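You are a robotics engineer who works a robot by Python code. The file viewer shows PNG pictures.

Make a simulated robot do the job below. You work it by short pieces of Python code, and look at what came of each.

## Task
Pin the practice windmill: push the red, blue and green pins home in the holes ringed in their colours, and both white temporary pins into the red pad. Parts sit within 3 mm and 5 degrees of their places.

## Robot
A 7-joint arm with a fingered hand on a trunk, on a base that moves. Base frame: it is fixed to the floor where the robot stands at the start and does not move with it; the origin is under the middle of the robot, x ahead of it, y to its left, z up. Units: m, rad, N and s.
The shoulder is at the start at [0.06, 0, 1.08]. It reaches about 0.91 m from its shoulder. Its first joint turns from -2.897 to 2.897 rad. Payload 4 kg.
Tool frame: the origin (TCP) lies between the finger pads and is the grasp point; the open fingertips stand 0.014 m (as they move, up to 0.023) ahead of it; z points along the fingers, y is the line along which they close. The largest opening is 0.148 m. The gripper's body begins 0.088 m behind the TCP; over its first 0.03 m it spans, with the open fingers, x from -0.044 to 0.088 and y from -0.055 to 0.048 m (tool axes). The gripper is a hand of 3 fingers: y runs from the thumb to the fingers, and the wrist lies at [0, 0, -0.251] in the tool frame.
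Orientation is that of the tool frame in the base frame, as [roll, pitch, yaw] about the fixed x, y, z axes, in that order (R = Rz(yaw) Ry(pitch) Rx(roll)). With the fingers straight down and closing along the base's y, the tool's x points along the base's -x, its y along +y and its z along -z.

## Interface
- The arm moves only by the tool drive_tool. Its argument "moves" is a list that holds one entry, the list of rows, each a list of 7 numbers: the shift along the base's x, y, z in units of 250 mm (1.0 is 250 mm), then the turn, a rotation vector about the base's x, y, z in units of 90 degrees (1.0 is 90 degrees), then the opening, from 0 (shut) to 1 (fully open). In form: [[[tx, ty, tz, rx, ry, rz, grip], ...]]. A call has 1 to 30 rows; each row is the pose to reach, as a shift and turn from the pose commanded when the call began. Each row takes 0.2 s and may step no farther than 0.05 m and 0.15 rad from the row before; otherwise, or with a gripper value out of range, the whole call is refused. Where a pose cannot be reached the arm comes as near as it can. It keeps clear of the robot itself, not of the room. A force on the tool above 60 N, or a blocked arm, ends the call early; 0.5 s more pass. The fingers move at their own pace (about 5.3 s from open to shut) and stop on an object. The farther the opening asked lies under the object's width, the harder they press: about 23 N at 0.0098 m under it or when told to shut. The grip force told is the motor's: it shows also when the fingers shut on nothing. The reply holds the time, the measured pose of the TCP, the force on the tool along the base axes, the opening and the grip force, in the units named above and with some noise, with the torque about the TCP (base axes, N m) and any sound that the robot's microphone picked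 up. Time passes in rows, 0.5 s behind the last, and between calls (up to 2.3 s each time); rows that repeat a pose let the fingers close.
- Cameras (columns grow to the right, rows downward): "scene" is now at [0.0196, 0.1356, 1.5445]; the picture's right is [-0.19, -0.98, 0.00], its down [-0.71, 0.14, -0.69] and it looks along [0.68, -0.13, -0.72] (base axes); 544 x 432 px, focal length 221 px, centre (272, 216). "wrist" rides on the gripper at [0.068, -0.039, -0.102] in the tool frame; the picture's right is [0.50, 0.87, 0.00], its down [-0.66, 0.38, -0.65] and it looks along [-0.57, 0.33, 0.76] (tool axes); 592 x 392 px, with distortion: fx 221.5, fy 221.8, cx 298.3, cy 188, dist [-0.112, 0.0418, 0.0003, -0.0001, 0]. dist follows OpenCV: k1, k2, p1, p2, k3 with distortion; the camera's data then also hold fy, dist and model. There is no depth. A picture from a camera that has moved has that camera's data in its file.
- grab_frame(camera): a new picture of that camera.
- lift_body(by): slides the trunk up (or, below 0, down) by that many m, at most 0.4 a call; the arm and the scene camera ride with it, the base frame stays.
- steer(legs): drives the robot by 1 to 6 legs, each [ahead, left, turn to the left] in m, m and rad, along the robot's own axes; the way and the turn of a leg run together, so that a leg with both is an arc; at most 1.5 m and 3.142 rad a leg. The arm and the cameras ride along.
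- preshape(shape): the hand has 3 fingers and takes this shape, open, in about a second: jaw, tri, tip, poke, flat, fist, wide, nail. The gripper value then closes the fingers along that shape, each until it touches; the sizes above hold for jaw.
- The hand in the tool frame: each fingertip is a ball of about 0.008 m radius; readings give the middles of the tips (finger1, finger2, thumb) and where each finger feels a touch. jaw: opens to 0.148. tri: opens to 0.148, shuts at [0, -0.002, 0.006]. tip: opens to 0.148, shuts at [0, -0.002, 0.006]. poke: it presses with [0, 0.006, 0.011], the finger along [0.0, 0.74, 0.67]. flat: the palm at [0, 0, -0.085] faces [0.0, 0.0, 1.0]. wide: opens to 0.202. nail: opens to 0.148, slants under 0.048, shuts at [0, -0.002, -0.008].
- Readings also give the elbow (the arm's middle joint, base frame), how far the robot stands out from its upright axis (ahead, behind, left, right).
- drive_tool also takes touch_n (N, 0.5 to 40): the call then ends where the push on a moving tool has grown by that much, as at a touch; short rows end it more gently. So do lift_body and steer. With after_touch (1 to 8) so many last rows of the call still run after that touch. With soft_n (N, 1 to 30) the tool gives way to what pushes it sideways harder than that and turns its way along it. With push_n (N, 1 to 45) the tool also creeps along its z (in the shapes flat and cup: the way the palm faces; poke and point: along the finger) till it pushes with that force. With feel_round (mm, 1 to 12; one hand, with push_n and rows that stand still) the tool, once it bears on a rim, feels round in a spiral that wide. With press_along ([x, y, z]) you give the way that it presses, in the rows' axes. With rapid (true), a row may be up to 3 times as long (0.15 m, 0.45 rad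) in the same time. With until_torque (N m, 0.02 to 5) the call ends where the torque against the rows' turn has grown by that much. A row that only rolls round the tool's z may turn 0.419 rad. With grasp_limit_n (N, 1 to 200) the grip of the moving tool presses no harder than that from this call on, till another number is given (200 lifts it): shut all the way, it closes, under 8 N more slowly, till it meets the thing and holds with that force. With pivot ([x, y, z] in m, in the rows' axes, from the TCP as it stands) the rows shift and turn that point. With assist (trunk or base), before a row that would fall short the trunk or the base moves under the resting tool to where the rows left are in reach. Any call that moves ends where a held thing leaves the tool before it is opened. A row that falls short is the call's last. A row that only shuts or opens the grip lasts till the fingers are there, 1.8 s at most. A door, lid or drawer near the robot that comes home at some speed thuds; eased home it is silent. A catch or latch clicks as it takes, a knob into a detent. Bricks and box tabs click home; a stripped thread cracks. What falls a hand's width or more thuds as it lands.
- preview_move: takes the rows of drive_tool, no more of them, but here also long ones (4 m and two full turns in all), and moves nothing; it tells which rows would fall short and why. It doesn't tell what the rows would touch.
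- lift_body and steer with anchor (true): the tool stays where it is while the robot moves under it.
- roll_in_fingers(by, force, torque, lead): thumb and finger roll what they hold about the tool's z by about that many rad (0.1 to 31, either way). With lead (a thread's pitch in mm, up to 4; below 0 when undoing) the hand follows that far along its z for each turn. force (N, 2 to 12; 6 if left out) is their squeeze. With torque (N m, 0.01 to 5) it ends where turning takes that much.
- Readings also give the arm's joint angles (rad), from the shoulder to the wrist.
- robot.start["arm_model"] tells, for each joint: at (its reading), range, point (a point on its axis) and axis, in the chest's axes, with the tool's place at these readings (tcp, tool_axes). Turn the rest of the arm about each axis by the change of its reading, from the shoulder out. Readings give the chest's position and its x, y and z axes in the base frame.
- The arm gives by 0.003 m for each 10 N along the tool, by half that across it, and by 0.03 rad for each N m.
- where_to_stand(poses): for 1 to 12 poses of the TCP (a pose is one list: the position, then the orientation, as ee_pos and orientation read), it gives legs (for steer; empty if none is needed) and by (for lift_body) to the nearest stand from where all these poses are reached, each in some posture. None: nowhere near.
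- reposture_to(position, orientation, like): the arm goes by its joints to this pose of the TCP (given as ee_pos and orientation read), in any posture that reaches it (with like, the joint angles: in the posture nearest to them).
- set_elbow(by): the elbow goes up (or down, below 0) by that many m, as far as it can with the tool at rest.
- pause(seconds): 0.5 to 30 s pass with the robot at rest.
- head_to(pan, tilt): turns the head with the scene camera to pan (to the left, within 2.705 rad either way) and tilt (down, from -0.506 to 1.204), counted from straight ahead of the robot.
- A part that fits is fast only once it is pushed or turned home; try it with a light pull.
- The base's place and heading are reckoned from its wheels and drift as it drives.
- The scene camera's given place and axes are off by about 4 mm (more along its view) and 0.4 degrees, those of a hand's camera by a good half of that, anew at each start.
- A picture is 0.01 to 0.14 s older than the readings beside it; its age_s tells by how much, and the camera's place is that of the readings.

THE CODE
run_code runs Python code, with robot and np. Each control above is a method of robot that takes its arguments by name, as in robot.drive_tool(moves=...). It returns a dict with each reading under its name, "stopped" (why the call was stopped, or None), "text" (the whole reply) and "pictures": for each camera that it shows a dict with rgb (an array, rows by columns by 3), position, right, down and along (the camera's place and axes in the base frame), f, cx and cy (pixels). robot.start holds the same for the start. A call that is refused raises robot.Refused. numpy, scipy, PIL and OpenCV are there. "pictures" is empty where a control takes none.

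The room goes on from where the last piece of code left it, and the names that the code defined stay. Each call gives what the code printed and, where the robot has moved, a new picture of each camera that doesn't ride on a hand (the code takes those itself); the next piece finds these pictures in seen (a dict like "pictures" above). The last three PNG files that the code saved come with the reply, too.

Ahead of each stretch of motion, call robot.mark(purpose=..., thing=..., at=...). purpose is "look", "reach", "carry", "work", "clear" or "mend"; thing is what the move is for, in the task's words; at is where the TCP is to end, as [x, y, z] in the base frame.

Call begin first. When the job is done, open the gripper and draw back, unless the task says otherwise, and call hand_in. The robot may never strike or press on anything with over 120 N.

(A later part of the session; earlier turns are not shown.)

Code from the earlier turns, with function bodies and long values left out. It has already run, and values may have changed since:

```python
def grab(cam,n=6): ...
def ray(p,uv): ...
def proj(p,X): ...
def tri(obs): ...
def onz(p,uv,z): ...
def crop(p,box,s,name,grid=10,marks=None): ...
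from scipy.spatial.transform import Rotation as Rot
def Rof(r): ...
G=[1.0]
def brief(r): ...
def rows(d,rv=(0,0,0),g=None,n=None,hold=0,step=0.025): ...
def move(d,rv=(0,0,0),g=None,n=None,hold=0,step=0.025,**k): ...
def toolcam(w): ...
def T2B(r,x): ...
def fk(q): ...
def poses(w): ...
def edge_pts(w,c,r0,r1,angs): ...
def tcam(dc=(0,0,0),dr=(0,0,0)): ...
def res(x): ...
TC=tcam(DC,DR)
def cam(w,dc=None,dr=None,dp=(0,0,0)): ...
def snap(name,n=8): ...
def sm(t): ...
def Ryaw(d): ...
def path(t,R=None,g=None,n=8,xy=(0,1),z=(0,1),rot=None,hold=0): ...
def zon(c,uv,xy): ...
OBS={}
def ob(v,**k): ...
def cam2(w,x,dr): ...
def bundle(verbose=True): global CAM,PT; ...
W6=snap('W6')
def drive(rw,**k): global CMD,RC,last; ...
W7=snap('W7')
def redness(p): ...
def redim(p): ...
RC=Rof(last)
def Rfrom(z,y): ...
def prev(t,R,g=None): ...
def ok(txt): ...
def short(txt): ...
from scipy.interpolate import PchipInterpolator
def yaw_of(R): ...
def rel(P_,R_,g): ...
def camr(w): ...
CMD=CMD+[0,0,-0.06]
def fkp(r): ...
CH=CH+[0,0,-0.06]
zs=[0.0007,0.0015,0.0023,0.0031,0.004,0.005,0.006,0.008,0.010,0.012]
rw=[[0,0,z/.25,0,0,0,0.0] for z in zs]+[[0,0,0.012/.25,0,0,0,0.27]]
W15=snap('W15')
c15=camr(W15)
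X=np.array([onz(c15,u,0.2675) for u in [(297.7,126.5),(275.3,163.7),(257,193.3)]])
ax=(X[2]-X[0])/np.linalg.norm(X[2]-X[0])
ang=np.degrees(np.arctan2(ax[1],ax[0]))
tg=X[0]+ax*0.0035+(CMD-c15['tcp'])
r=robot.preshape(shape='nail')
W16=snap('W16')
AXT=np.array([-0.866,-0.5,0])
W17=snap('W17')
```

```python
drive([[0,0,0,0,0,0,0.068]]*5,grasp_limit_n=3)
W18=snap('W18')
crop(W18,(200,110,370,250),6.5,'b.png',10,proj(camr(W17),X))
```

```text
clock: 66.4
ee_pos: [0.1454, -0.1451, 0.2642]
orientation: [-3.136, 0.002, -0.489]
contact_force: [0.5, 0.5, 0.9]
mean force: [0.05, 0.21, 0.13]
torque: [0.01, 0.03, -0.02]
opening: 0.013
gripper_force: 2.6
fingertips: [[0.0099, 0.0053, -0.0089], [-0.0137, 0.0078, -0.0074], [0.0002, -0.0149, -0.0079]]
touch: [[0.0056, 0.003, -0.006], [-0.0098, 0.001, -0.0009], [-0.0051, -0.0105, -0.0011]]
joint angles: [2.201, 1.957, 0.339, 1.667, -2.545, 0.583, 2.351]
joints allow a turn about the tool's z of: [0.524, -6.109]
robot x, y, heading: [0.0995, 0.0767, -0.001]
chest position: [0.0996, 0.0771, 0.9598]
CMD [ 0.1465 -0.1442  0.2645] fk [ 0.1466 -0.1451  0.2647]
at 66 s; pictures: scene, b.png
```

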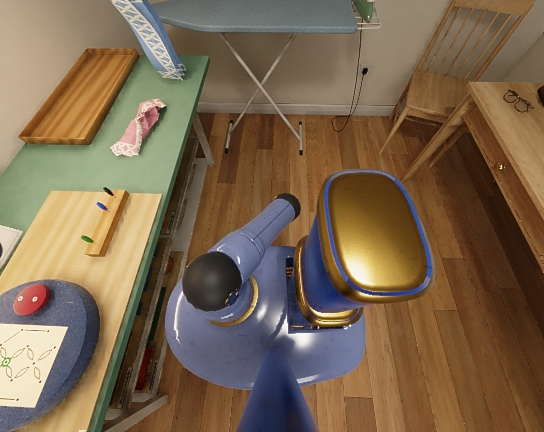

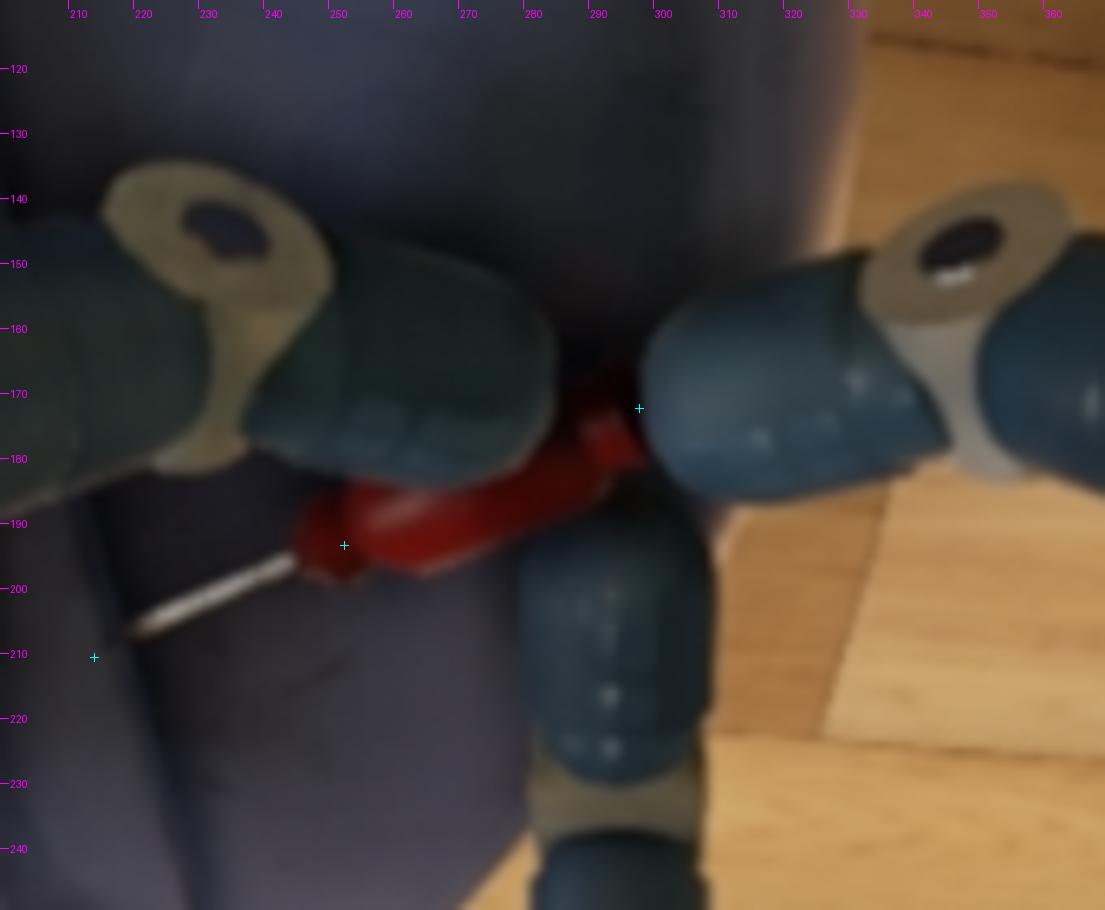

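```python
drive(path(CMD+[0,0,0.012],n=6,hold=2))
W19=snap('W19')
crop(W19,(200,110,370,250),6.5,'b.png',10,proj(camr(W17),X))
```

```text
clock: 68.1
ee_pos: [0.1462, -0.1445, 0.2762]
orientation: [-3.138, 0.002, -0.489]
contact_force: [0.6, 0.2, 0.6]
mean force: [0.02, 0.19, 0.01]
torque: [-0.01, 0.03, -0.01]
opening: 0.0128
gripper_force: 3.1
fingertips: [[0.0099, 0.0053, -0.0089], [-0.0122, 0.0087, -0.0081], [0.0002, -0.0149, -0.0079]]
touch: [[0.0047, 0.0024, -0.0058], [-0.01, 0.0011, -0.0009], [-0.005, -0.0103, -0.0011]]
joint angles: [2.211, 1.925, 0.344, 1.719, -2.546, 0.604, 2.356]
joints allow a turn about the tool's z of: [0.698, -6.109]
robot x, y, heading: [0.0995, 0.0767, -0.001]
chest position: [0.0996, 0.077, 0.9598]
CMD [ 0.1465 -0.1442  0.2765] fk [ 0.1463 -0.1446  0.2776]
at 68 s; pictures: scene, b.png
```

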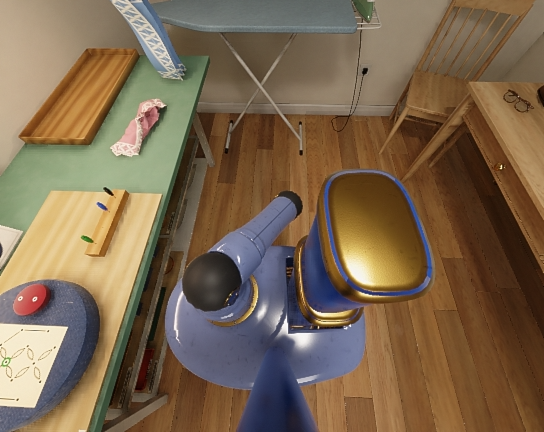

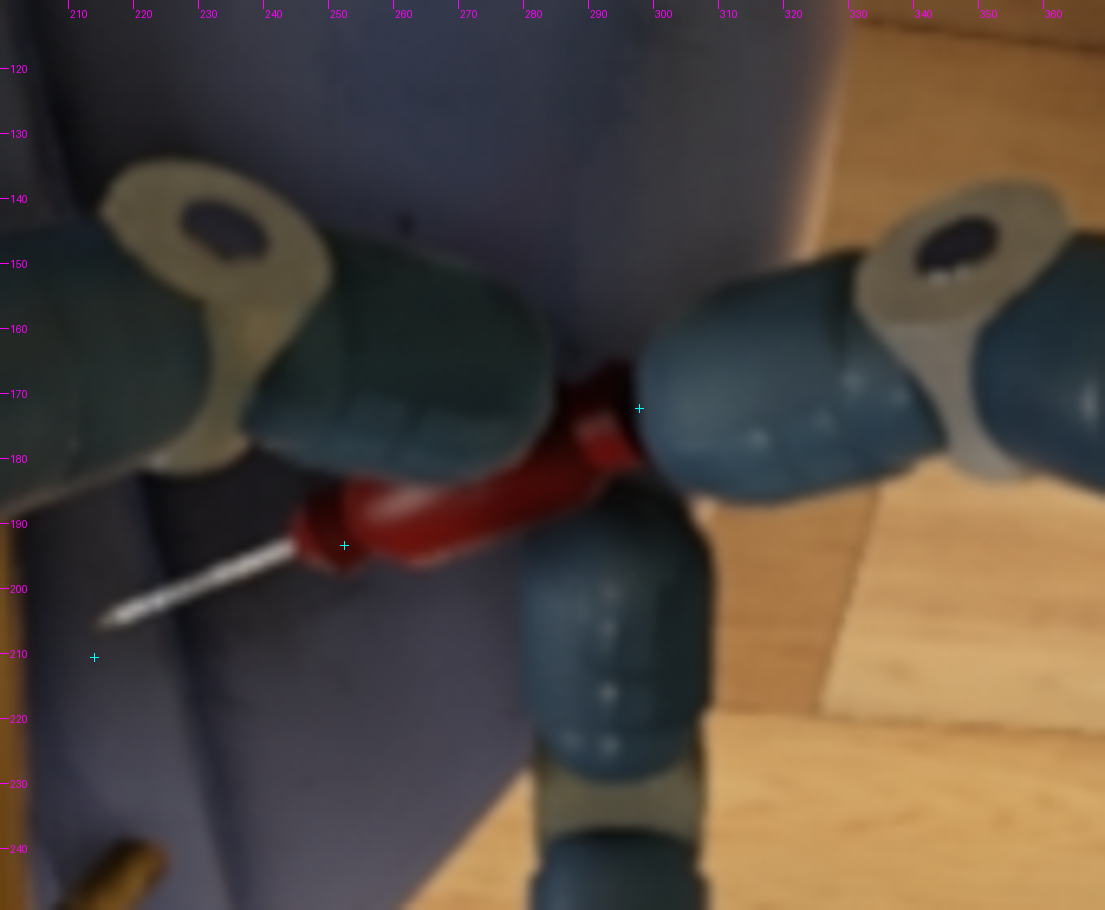

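```python
r=robot.pause(seconds=3);last=r;brief(r)
W20=snap('W20')
crop(W20,(200,110,370,250),6.5,'b.png',10,proj(camr(W17),X))
```

```text
clock: 71.1
ee_pos: [0.1462, -0.1445, 0.2761]
orientation: [-3.138, 0.002, -0.489]
contact_force: [0.0, 0.1, -0.1]
mean force: [0.16, 0.05, 0.0]
torque: [0.01, 0.03, -0.01]
opening: 0.0123
gripper_force: 2.7
fingertips: [[0.0106, 0.0048, -0.0085], [-0.0142, 0.007, -0.0085], [0.0002, -0.0149, -0.0079]]
touch: [[0.0051, 0.0016, -0.0054], [-0.0111, -0.0001, -0.0008], [-0.0044, -0.0099, -0.0013]]
joint angles: [2.211, 1.925, 0.344, 1.719, -2.545, 0.604, 2.356]
robot x, y, heading: [0.0995, 0.0767, -0.001]
chest position: [0.0996, 0.0771, 0.9598]
at 71 s; pictures: scene, b.png
```

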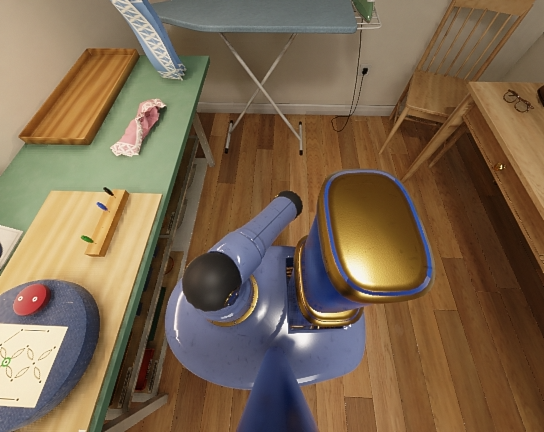

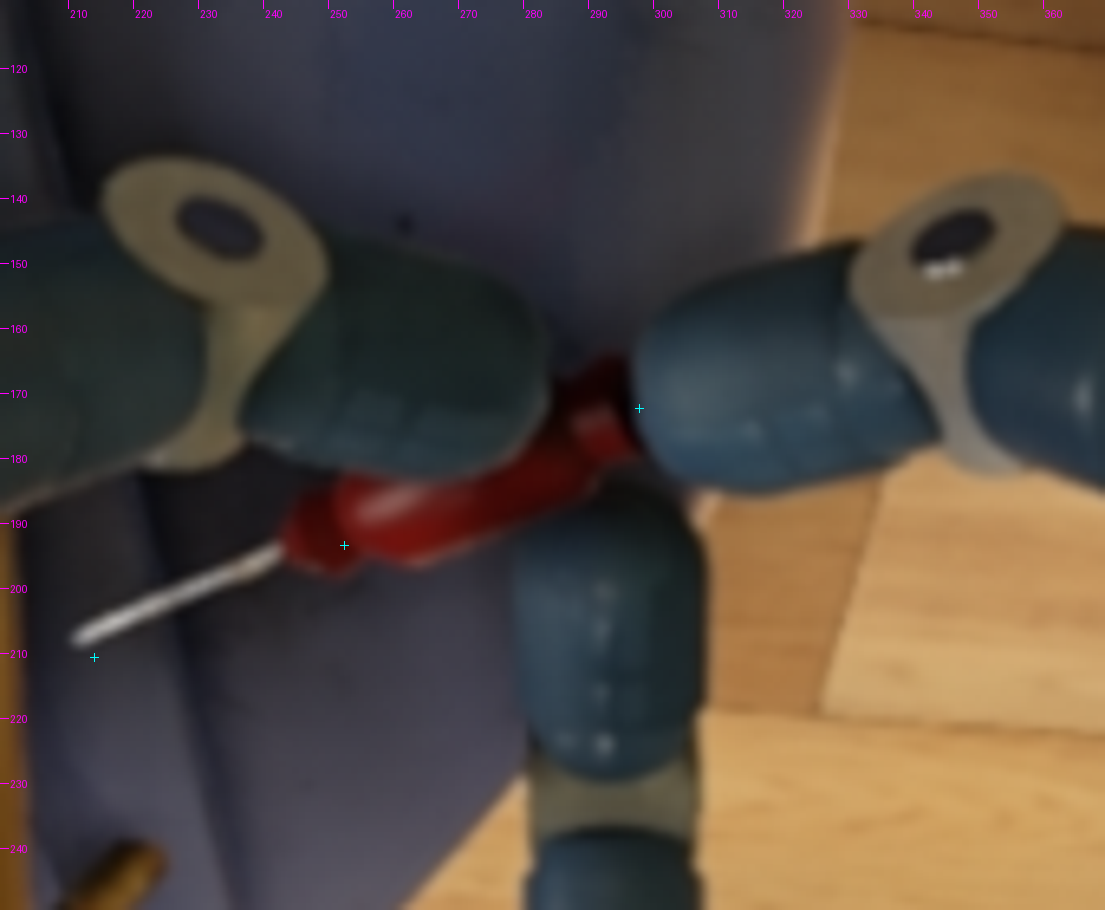

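```python
r=robot.pause(seconds=4);last=r;brief(r)
W21=snap('W21')
crop(W21,(200,110,370,250),6.5,'b.png',10,proj(camr(W17),X))
```

```text
clock: 75.1
ee_pos: [0.1462, -0.1445, 0.2761]
orientation: [-3.138, 0.002, -0.489]
contact_force: [0.0, -0.5, -0.7]
mean force: [-0.09, -0.06, -0.1]
torque: [-0.01, -0.01, 0.0]
opening: 0.0123
gripper_force: 3.1
fingertips: [[0.0106, 0.0048, -0.0085], [-0.0142, 0.007, -0.0085], [0.0002, -0.0149, -0.0079]]
touch: [[0.0045, 0.0025, -0.0049], [-0.011, 0.0, -0.0009], [-0.0049, -0.0103, -0.0007]]
joint angles: [2.211, 1.925, 0.344, 1.719, -2.545, 0.604, 2.356]
robot x, y, heading: [0.0995, 0.0767, -0.001]
chest position: [0.0996, 0.0771, 0.9598]
at 75 s; pictures: scene, b.png
```

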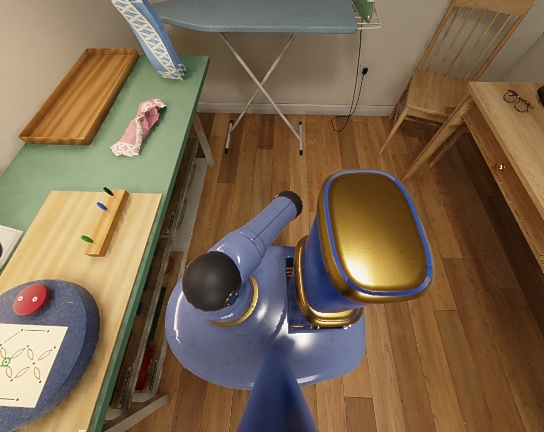

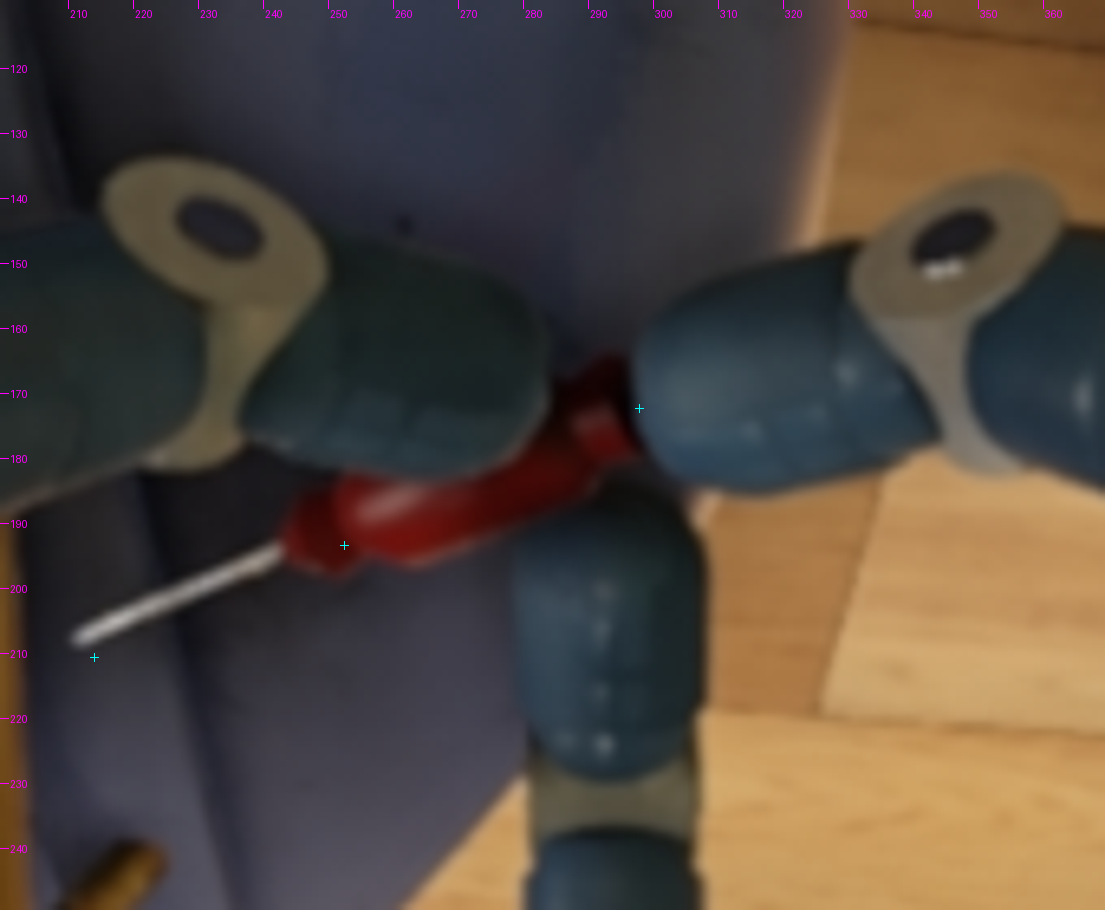

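```python
robot.mark(purpose='mend',thing='red pin',at=[0.667,0.206,0.915])
r=robot.lift_body(by=0.12);last=r;CH=CH+[0,0,0.12];CMD=CMD+[0,0,0.12];brief(r)
def spline(way,rvs,N):
    way=np.array([CMD]+list(way));rvs=np.array([[0,0,0]]+list(rvs),float)
    L=np.r_[0,np.cumsum(np.linalg.norm(np.diff(way,axis=0),axis=1)+0.25*np.linalg.norm(np.diff(rvs,axis=0),axis=1))];L/=L[-1]
    t=np.arange(1,N+1)/N;a=0.2
    u=np.where(t<a,t*t/(2*a),np.where(t>1-a,1-a-(1-t)**2/(2*a),t-a/2))/(1-a)
    return rel(PchipInterpolator(L,way)(u),PchipInterpolator(L,rvs)(u),G[0])
if r['stopped'] is None and r['opening']>0.011:
    rw=spline([[0.16,-0.30,0.47],[0.18,-0.38,0.65],[0.21,-0.37,0.90]],[[0,0,0.1],[0,0,0.25],[0,0,0.4]],26)
    tx=robot.preview_move(moves=[rw])['text'];print(tx)
    if 'every row' in tx:
        drive(rw);print(last['elbow'])
W22=snap('W22')
crop(W22,(200,110,370,250),6.5,'b.png',10,proj(camr(W17),X))
```

```text
clock: 77.2
ee_pos: [0.1453, -0.1444, 0.3949]
orientation: [-3.136, 0.002, -0.489]
contact_force: [0.0, 0.7, 0.6]
torque: [-0.01, 0.01, -0.01]
opening: 0.0123
gripper_force: 3.0
fingertips: [[0.0106, 0.0048, -0.0085], [-0.0142, 0.007, -0.0085], [0.0002, -0.0149, -0.0079]]
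touch: [[0.0044, 0.0018, -0.0045], [-0.0108, 0.001, -0.0014], [-0.0052, -0.0103, -0.0003]]
joint angles: [2.197, 1.925, 0.337, 1.712, -2.55, 0.593, 2.375]
robot x, y, heading: [0.0995, 0.0767, -0.001]
chest position: [0.0986, 0.0776, 1.079]
every row is in reach
fingertips at the last pose, as now bent (base frame): [[0.218, -0.376, 0.909], [0.195, -0.376, 0.908], [0.21, -0.355, 0.908]]
clock: 82.8
ee_pos: [0.2083, -0.3693, 0.8998]
orientation: [-3.141, 0.006, -0.089]
contact_force: [0.4, 0.4, 0.5]
torque: [0.03, 0.02, -0.01]
opening: 0.0122
gripper_force: 3.3
fingertips: [[0.0101, 0.0059, -0.0077], [-0.0142, 0.007, -0.0085], [0.0002, -0.0149, -0.0079]]
touch: [[0.0053, 0.0016, -0.0048], [-0.0107, 0.0011, -0.0018], [-0.0051, -0.0102, -0.0011]]
joint angles: [2.189, 0.761, 1.0, 1.852, -0.78, 0.983, 0.819]
joints allow a turn about the tool's z of: [3.665, -4.014]
robot x, y, heading: [0.0995, 0.0767, -0.001]
chest position: [0.0987, 0.0775, 1.0792]
CMD [ 0.21 -0.37  0.9 ] fk [ 0.2095 -0.3693  0.9007]
[0.0409, -0.1417, 1.3103]
at 83 s; pictures: scene, b.png
```

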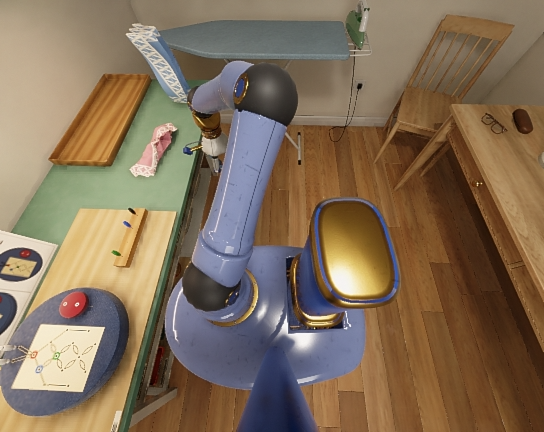

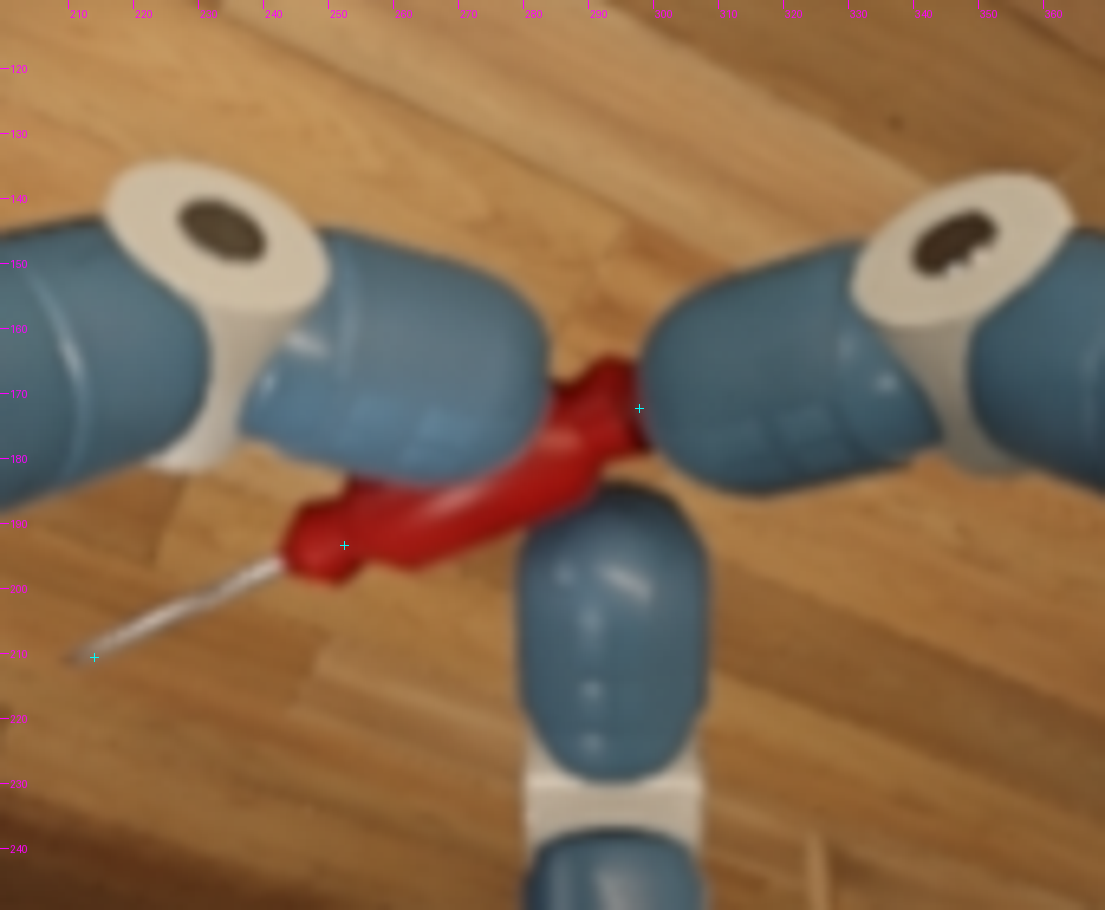

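```python
def Rhor(phi,a=AXT):
    z=np.array([np.cos(np.radians(phi)),np.sin(np.radians(phi)),0])
    return Rot.align_vectors([[0,0,-1],z],[a,[0,0,1]],weights=[1e4,1])[0]
RH=Rhor(10)
Rm=Ryaw(-145)
rv1=(Rm*RC.inv()).as_rotvec();rv2=(RH*RC.inv()).as_rotvec();print(rv1,rv2)
rw=spline([[0.33,-0.30,0.98],[0.50,-0.08,0.99],[0.56,0.08,0.98]],[rv1*0.3,rv1*0.75,rv1],22)
tx=robot.preview_move(moves=[rw+rel([[0.655,0.204,0.965]],[rv2],G[0])])['text'];print(tx)
if 'every row' in tx:
    drive(rw);print(last['elbow'])
    r=robot.head_to(pan=0.0,tilt=0.88)
W23=snap('W23')
crop(W23,(0,0,592,392),2,'b.png',50)
```

```text
[ 0.     -0.      0.7038] [-0.3518 -1.5658  0.6183]
would fall short: row 23 (row 23: joint 4 at its end (1 is at the shoulder); short by 0.057 m and 0.576 rad; another posture of the arm reaches the last pose; with assist the robot looks for a place from which the rows are in reach)
fingertips at the last pose, as now bent (base frame): [[0.646, 0.202, 0.977], [0.648, 0.19, 0.957], [0.644, 0.215, 0.957]]
at 83 s; pictures: scene, b.png
```

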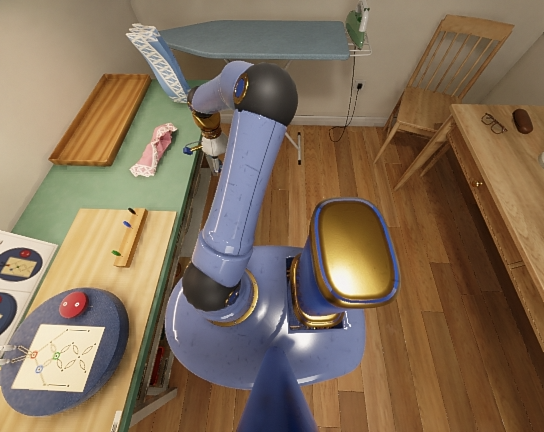

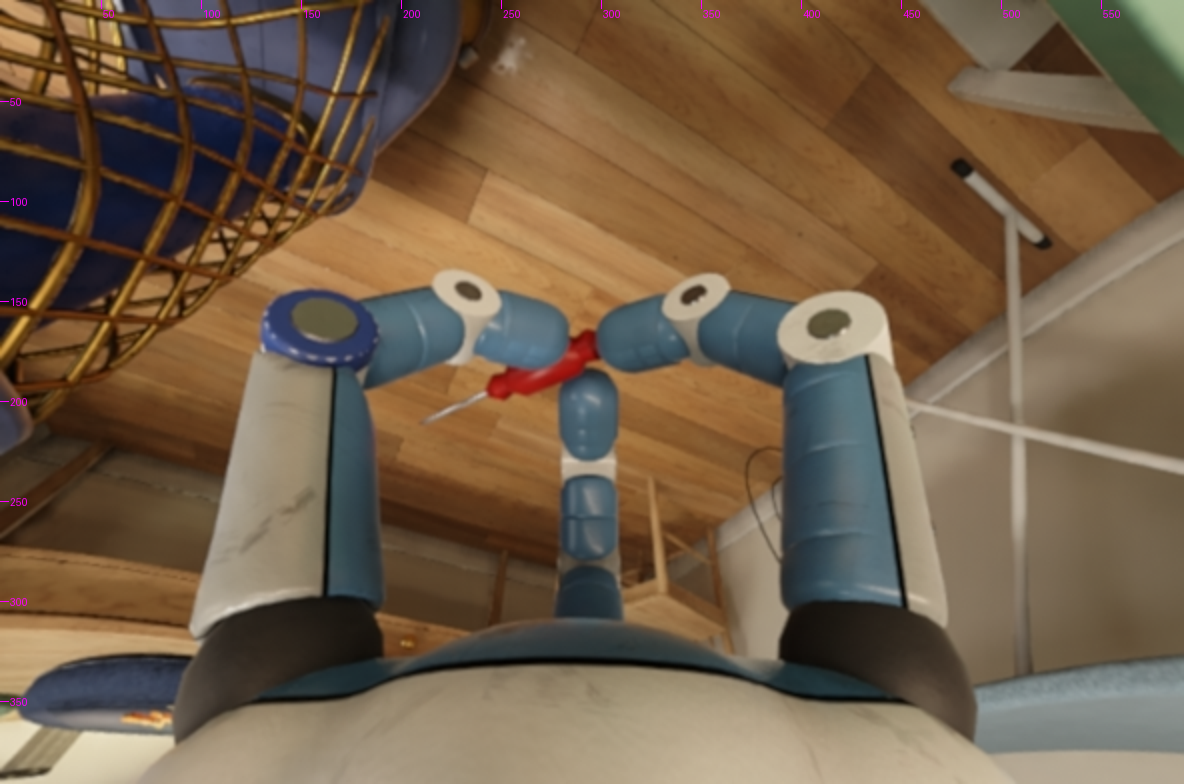

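```python
Rm=Ryaw(-140);rv1=(Rm*RC.inv()).as_rotvec()
rw=spline([[0.33,-0.30,0.98],[0.52,-0.06,0.985],[0.655,0.204,0.975]],[rv1*0.25,rv1*0.6,rv1],26)
tx=robot.preview_move(moves=[rw])['text'];print(tx)
if 'every row' in tx:
    drive(rw);print(last['elbow'])
    r=robot.head_to(pan=0.0,tilt=0.88)
    print(prev([0.662,0.205,0.965],RH))
W23=snap('W23')
crop(W23,(0,0,592,392),2,'b.png',50)
crop(W23,(200,70,400,230),6,'a.png',10)
```

```text
every row is in reach
fingertips at the last pose, as now bent (base frame): [[0.665, 0.206, 0.983], [0.648, 0.19, 0.983], [0.644, 0.215, 0.983]]
clock: 88.4
ee_pos: [0.6531, 0.2036, 0.9742]
orientation: [-3.14, 0.005, 0.702]
contact_force: [0.5, -0.9, 1.3]
torque: [-0.01, -0.01, 0.03]
opening: 0.0123
gripper_force: 3.0
fingertips: [[0.0104, 0.0052, -0.0096], [-0.0142, 0.007, -0.0085], [0.0002, -0.0149, -0.0079]]
touch: [[0.0053, 0.0029, -0.0048], [-0.011, 0.0005, -0.0009], [-0.0046, -0.0097, -0.0003]]
joint angles: [0.41, 0.819, 1.08, 1.506, -0.74, 1.271, 1.63]
joints allow a turn about the tool's z of: [2.618, -4.887]
robot x, y, heading: [0.0995, 0.0767, -0.001]
chest position: [0.0987, 0.0775, 1.0791]
CMD [0.655 0.204 0.975] fk [0.6536 0.2046 0.9759]
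[0.4081, 0.0036, 1.2974]
every row is in reach
at 90 s; pictures: scene, b.png, a.png
```

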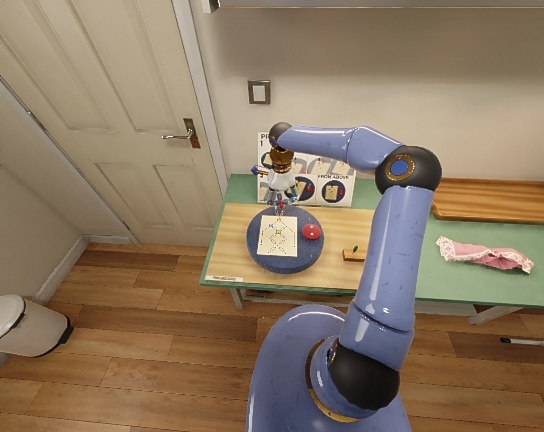

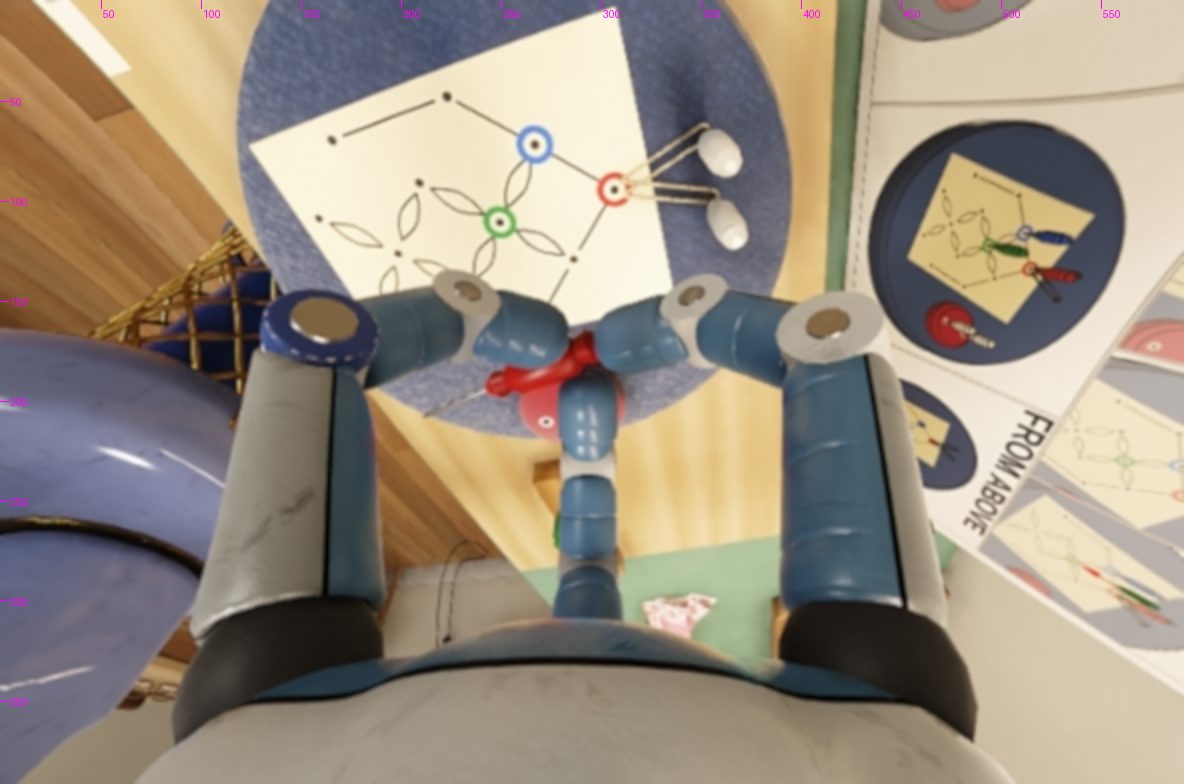

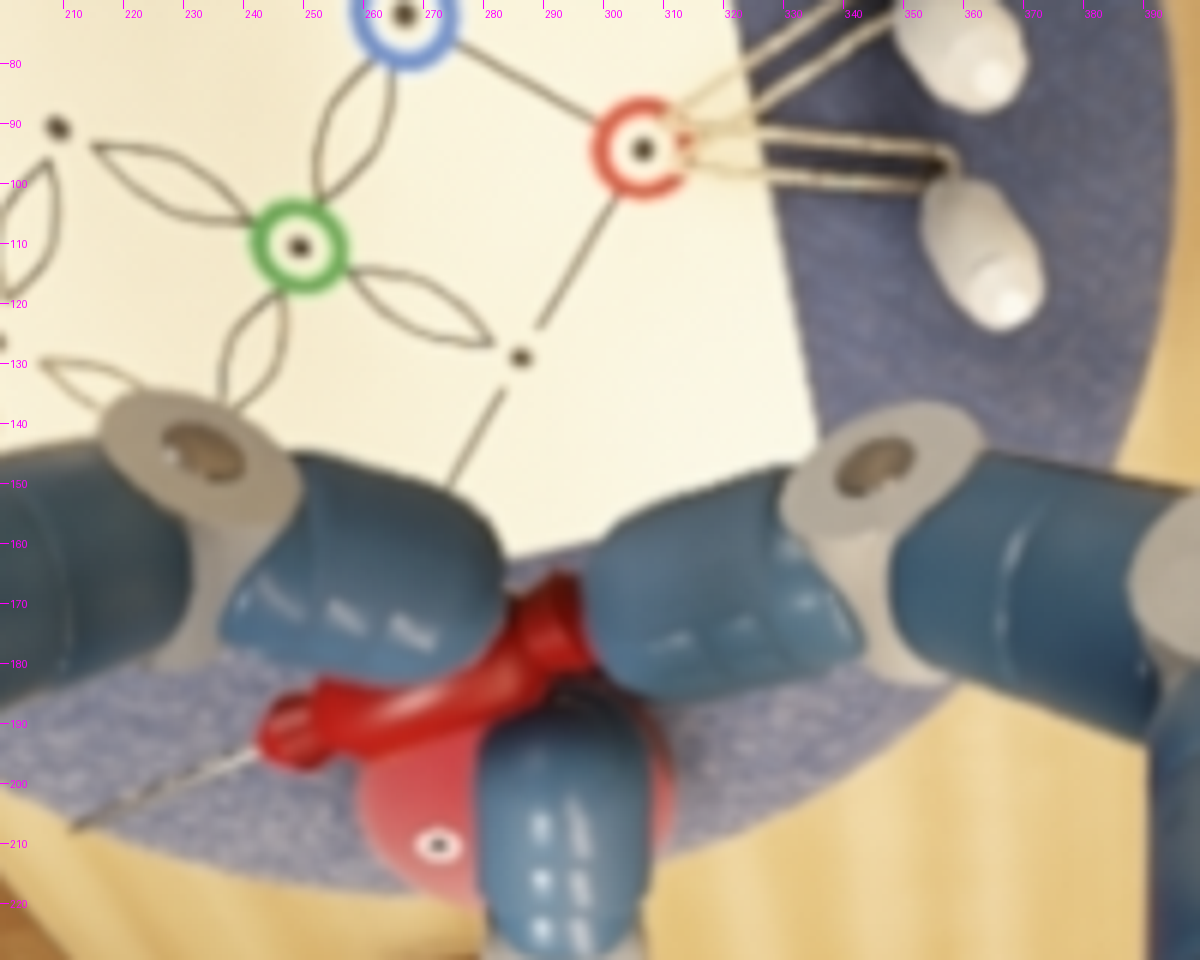

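```python
def dot(w,uv,r=3.0):
    g=w['rgbf'].mean(2);u,v=uv
    for i in range(6):
        yy,xx=np.mgrid[int(v)-6:int(v)+8,int(u)-6:int(u)+8];d=np.hypot(xx-u,yy-v)
        bg=np.percentile(g[yy,xx][(d>r-0.5)&(d<r+1)],40)
        wt=np.clip(bg-g[yy,xx]-8,0,None)*np.clip(r+0.5-d,0,1)
        u,v=(wt*xx).sum()/wt.sum(),(wt*yy).sum()/wt.sum()
    return np.array([u,v])
ob('W23',red=dot(W23,(306.6,94.3)),blue=dot(W23,(266.9,71.8)),green=dot(W23,(249.4,110.6)),pad2=dot(W23,(272.5,210.3),2))
ob('W6',red=dot(W6,(325.6,228),2),blue=dot(W6,(350.8,231.5),2))
ob('W7',pad2=(377,213.5),pad1=(363.3,224),rk_r=dot(W7,(296.3,121.2),2),green=(407,231.6))
print({k:OBS[k] for k in ('red','blue')})
bundle()
for uv in [(364.5,82.5),(368.3,120.5)]: print(onz(CAM['W23'],uv,0.911))
crop(W23,(430,60,570,190),7,'c.png',10)
rw=path([0.662,0.205,0.962],RH,n=26)
tx=robot.preview_move(moves=[rw+rel([[0.667,0.206,0.91]],[(RH*RC.inv()).as_rotvec()],G[0])])['text'];print(tx)
if 'every row' in tx:
    drive(rw);print(last['elbow'])
W24=snap('W24')
crop(W24,(0,0,592,392),2,'b.png',50)
crop(W24,(160,140,330,270),7,'a.png',10)
```

```text
{'red': {'W1': array([347.7, 235.4]), 'W5': array([336.1, 288.4]), 'W23': array([306.763 ,  94.4336]), 'W6': array([324.7787, 228.6679])}, 'blue': {'W1': array([364.2, 233.5]), 'W5': array([356.6, 290. ]), 'W23': array([266.9801,  71.9189]), 'W6': array([350.2026, 231.0549])}}
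rms 0.3939135994571937 dr [-0.0009 -0.0002 -0.0017]
rk_g [ 0.5269 -0.06    0.8347] 2
rk_r [ 0.5234 -0.1091  0.8348] 5
rk_b [ 0.5196 -0.1583  0.8358] 3
rk_k [ 0.517  -0.2082  0.8332] 2
pad2 [0.5809 0.0892 0.8813] 5
pad1 [0.6147 0.0867 0.8812] 3
red [0.666  0.2063 0.8593] 4
blue [0.6383 0.238  0.8586] 4
green [0.6063 0.2103 0.859 ] 5
c1 [0.6779 0.1324 0.8619] 2
c2 [0.6854 0.2703 0.8636] 2
t_b [ 0.5186 -0.159   0.8876] 2
t_g [ 0.5253 -0.0619  0.8877] 2
W1 tcp-cmd [0.0004 0.0005 0.0002]
W2 tcp-cmd [-0.0007  0.0009 -0.0002]
W23 tcp-cmd [-0.0007  0.0003  0.0004]
W3 tcp-cmd [ 0.     -0.0003  0.0003]
W5 tcp-cmd [ 0.0002 -0.0006 -0.    ]
W6 tcp-cmd [ 0.0006 -0.0004 -0.    ]
W7 tcp-cmd [-0.0001 -0.0005  0.0008]
[0.712  0.2172 0.911 ]
[0.71  0.187 0.911]
every row is in reach
fingertips at the last pose, as now bent (base frame): [[0.657, 0.205, 0.921], [0.66, 0.192, 0.902], [0.656, 0.217, 0.902]]
clock: 97.0
ee_pos: [0.6608, 0.2051, 0.9621]
orientation: [1.579, -1.042, 1.74]
contact_force: [0.3, -0.3, -0.6]
torque: [0.02, 0.0, -0.01]
opening: 0.0105
gripper_force: 1.4
fingertips: [[0.0093, 0.0049, -0.0079], [-0.0122, 0.0062, -0.0076], [0.0007, -0.0139, -0.0087]]
touch: [-, [-0.0094, 0.0009, -0.0004], [-0.0044, -0.0097, -0.0011]]
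joint angles: [-0.953, 0.965, -0.628, 2.45, 0.33, -1.548, 1.574]
joints allow a turn about the tool's z of: [3.665, -3.142]
robot x, y, heading: [0.0995, 0.0767, -0.001]
chest position: [0.0985, 0.0776, 1.0796]
CMD [0.662 0.205 0.962] fk [0.6613 0.2055 0.9622]
[0.3467, 0.3015, 1.2487]
at 97 s; pictures: scene, c.png, b.png, a.png
```

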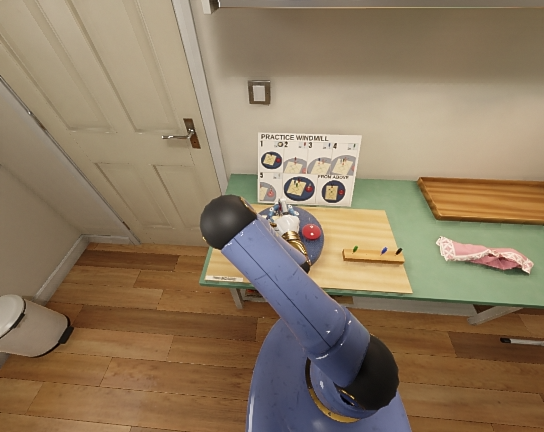

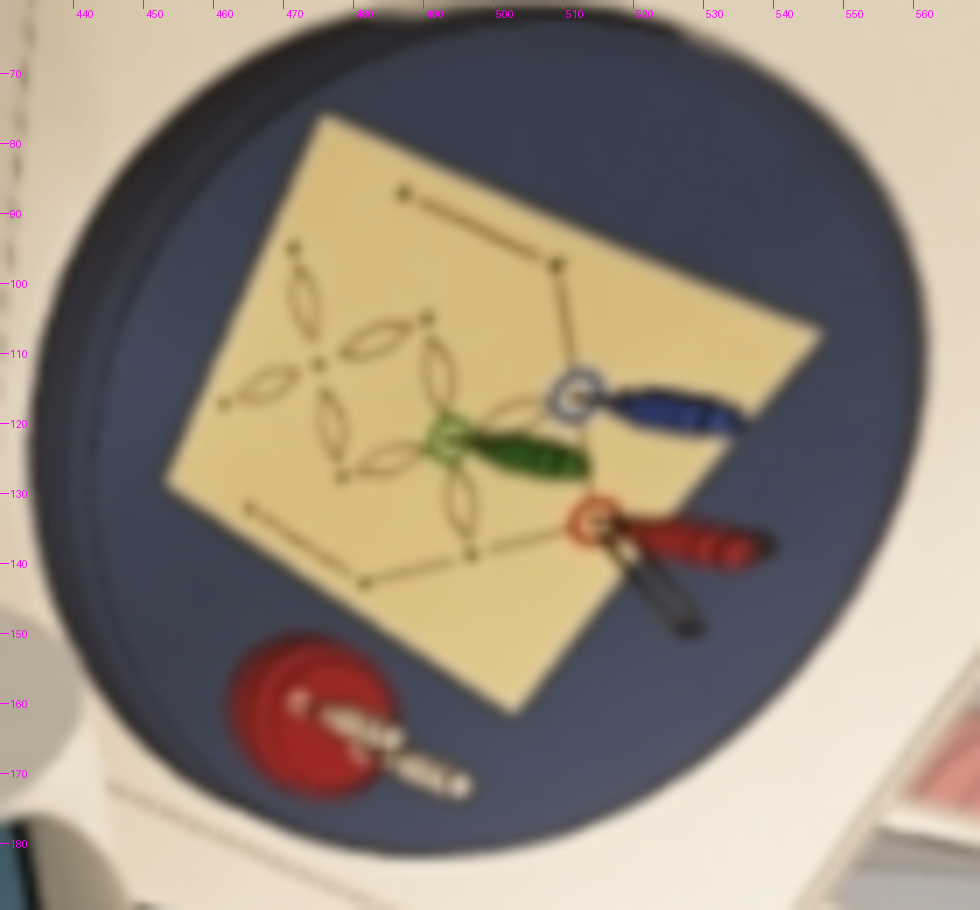

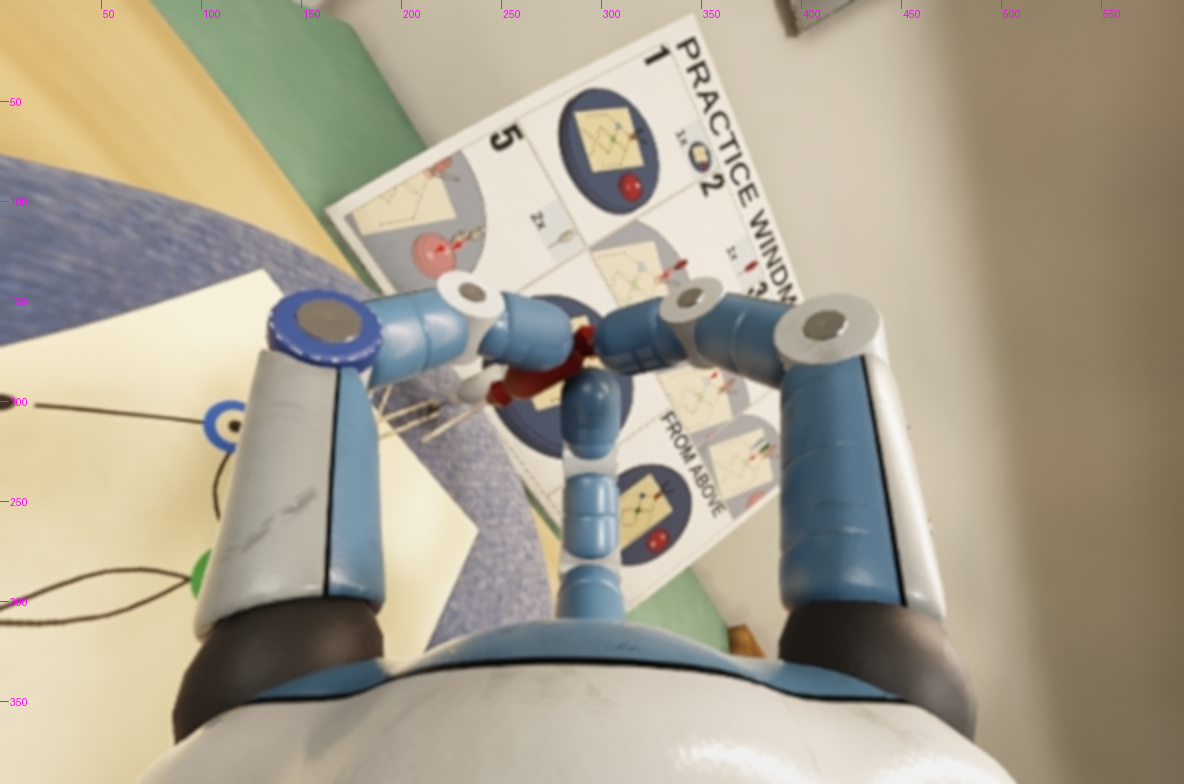

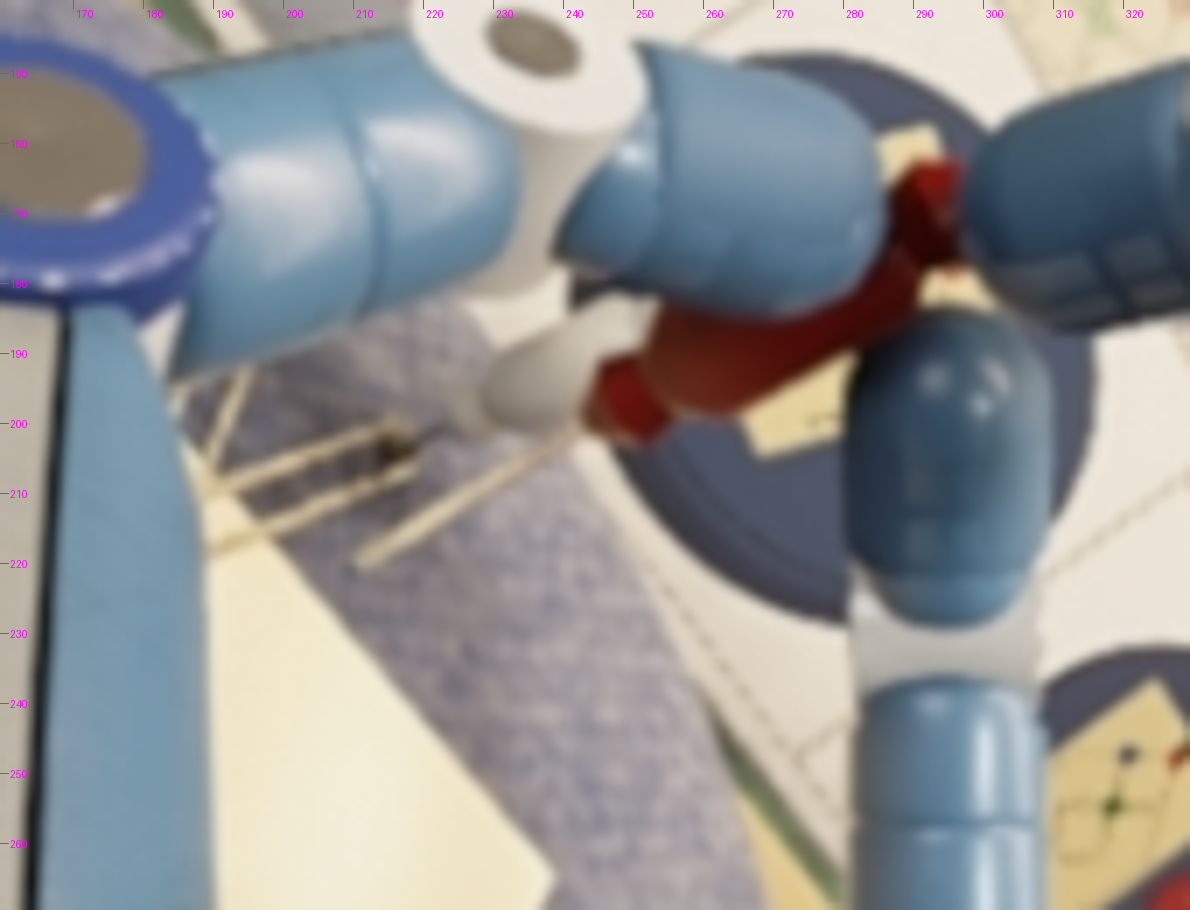

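```python
NRM=np.array([-0.5,0.866,0])
def onplane(c,uv,n,p0):
    v=ray(c,uv);return c['position']+v*((np.array(p0)-c['position'])@n)/(v@n)
for nm,uvs in [('W17',[(298.7,171),(253.5,192),(217,210)]),('W22',[(294,172.5),(249,193),(210,211.3)]),('W23',[(294,173),(249,191.5),(210.8,208)]),('W24',[(294,170.5),(249.3,196.6),(210.5,220.3)])]:
    Y=np.array([onplane(TC,u,NRM,[-0.0069,-0.0044,0]) for u in uvs]);print(nm,Y@AXT,Y[:,2],np.linalg.norm(np.diff(Y,axis=0),axis=1))
    Y=np.array([onz(TC,u,-0.002) for u in uvs]);print('   flat',Y@AXT,Y@NRM,np.linalg.norm(np.diff(Y,axis=0),axis=1))
c24=camr(W24);print(proj(c24,PT['blue']),dot(W24,(117.5,213),5),proj(c24,PT['red']))
S5=grab('scene',12)
m=proj(S5,[c24['tcp'],PT['red'],PT['blue'],PT['pad1'],PT['pad2']])
crop(S5,(255,190,330,250),14,'a.png',5,m)
```

```text
W17 [-0.0034  0.0279  0.0578] [-0.0029 -0.0028 -0.0037] [0.0314 0.0299]
   flat [-0.0031  0.0285  0.0595] [0.0002 0.0002 0.0008] [0.0316 0.031 ]
W22 [-0.0004  0.0316  0.0651] [-0.0022 -0.0017 -0.0015] [0.032  0.0335]
   flat [-0.0003  0.0314  0.0646] [-0.0002 -0.0006 -0.0007] [0.0317 0.0332]
W23 [-0.0004  0.032   0.0657] [-0.0027 -0.0001  0.0019] [0.0325 0.0338]
   flat [-0.0001  0.0306  0.0618] [ 0.0001 -0.0015 -0.0027] [0.0308 0.0312]
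W24 [-0.0004  0.0306  0.0606] [-0.0003 -0.0054 -0.0113] [0.0314 0.0306]
   flat [-0.001   0.0331  0.071 ] [-0.0014  0.0019  0.0062] [0.0343 0.0381]
[116.2808 214.0879] [117.0879 212.718 ] [177.333  221.0046]
at 97 s; pictures: a.png
```

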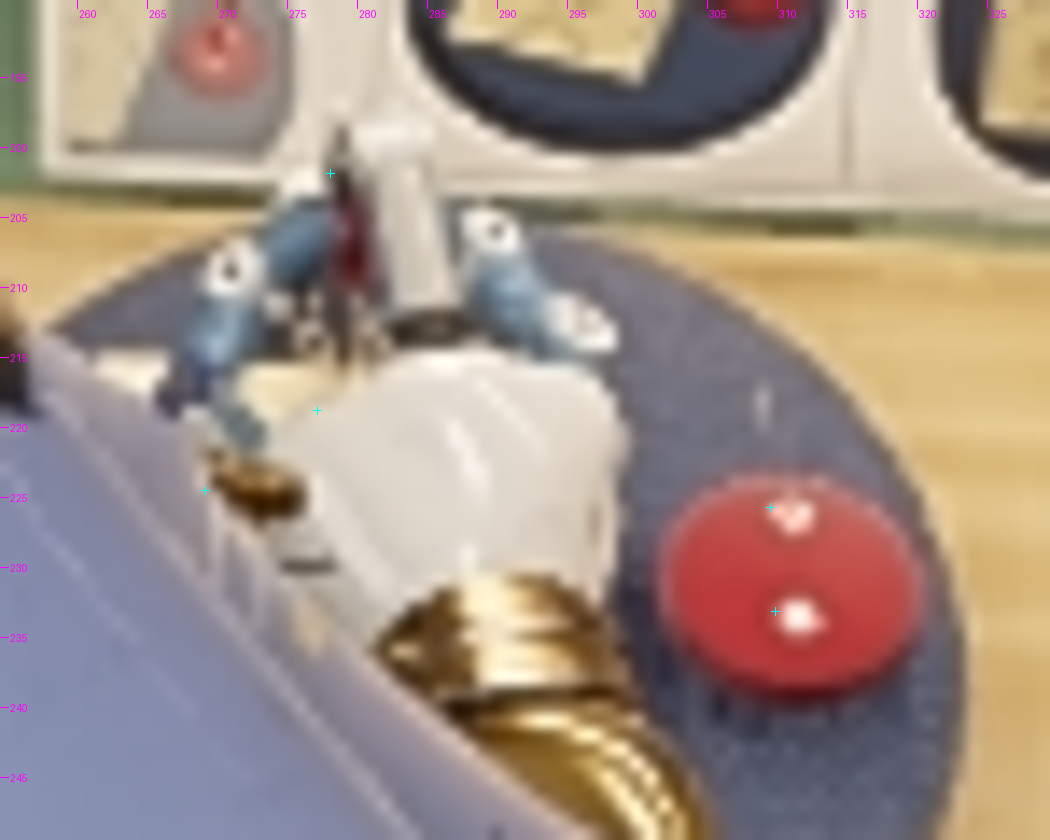

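```python
def tip_tool(uv,axial=0.0622): return onplane(TC,uv,AXT,AXT*axial)
uvT=(210.5,220.3);T=tip_tool(uvT);print(T,T@NRM)
Rn=c24['R'];vr=Rn.apply(ray(TC,uvT));print(vr)
off=PT['blue']-onz(c24,(117.1,212.7),0.859);off[2]=0;print(off)
tipw=c24['tcp']+off+Rn.apply(T);H=np.r_[PT['red'][:2],0.859]
d=H-0.012*vr-tipw;print(d)
rw=path(CMD+d,n=10)
tx=robot.preview_move(moves=[rw])['text'];print(tx)
if 'every row' in tx: drive(rw,touch_n=4)
W25=snap('W25')
crop(W25,(180,160,310,250),9,'a.png',5,[uvT,proj(camr(W25),H-off)])
```

```text
[-0.0542 -0.0306 -0.0099] 0.0006284589647524544
[ 0.6697 -0.3149 -0.6725]
[-0.0007 -0.0003  0.    ]
[ 0.0072  0.008  -0.0327]
every row is in reach
fingertips at the last pose, as now bent (base frame): [[0.66, 0.212, 0.939], [0.662, 0.2, 0.922], [0.658, 0.223, 0.922]]
clock: 99.6
ee_pos: [0.6677, 0.2124, 0.9299]
orientation: [1.579, -1.042, 1.74]
contact_force: [-0.5, 0.0, 0.1]
torque: [0.0, 0.01, -0.01]
opening: 0.0108
gripper_force: 2.0
fingertips: [[0.0087, 0.0052, -0.0091], [-0.0122, 0.0062, -0.0076], [-0.0005, -0.0147, -0.0078]]
touch: [-, [-0.0102, 0.0017, 0.0005], [-0.0054, -0.0106, -0.0005]]
joint angles: [-0.922, 1.061, -0.564, 2.375, 0.387, -1.569, 1.574]
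joints allow a turn about the tool's z of: [3.665, -3.142]
robot x, y, heading: [0.0995, 0.0767, -0.001]
chest position: [0.0986, 0.0776, 1.0795]
CMD [0.6692 0.213  0.9293] fk [0.6684 0.213  0.9305]
at 100 s; pictures: scene, a.png
```

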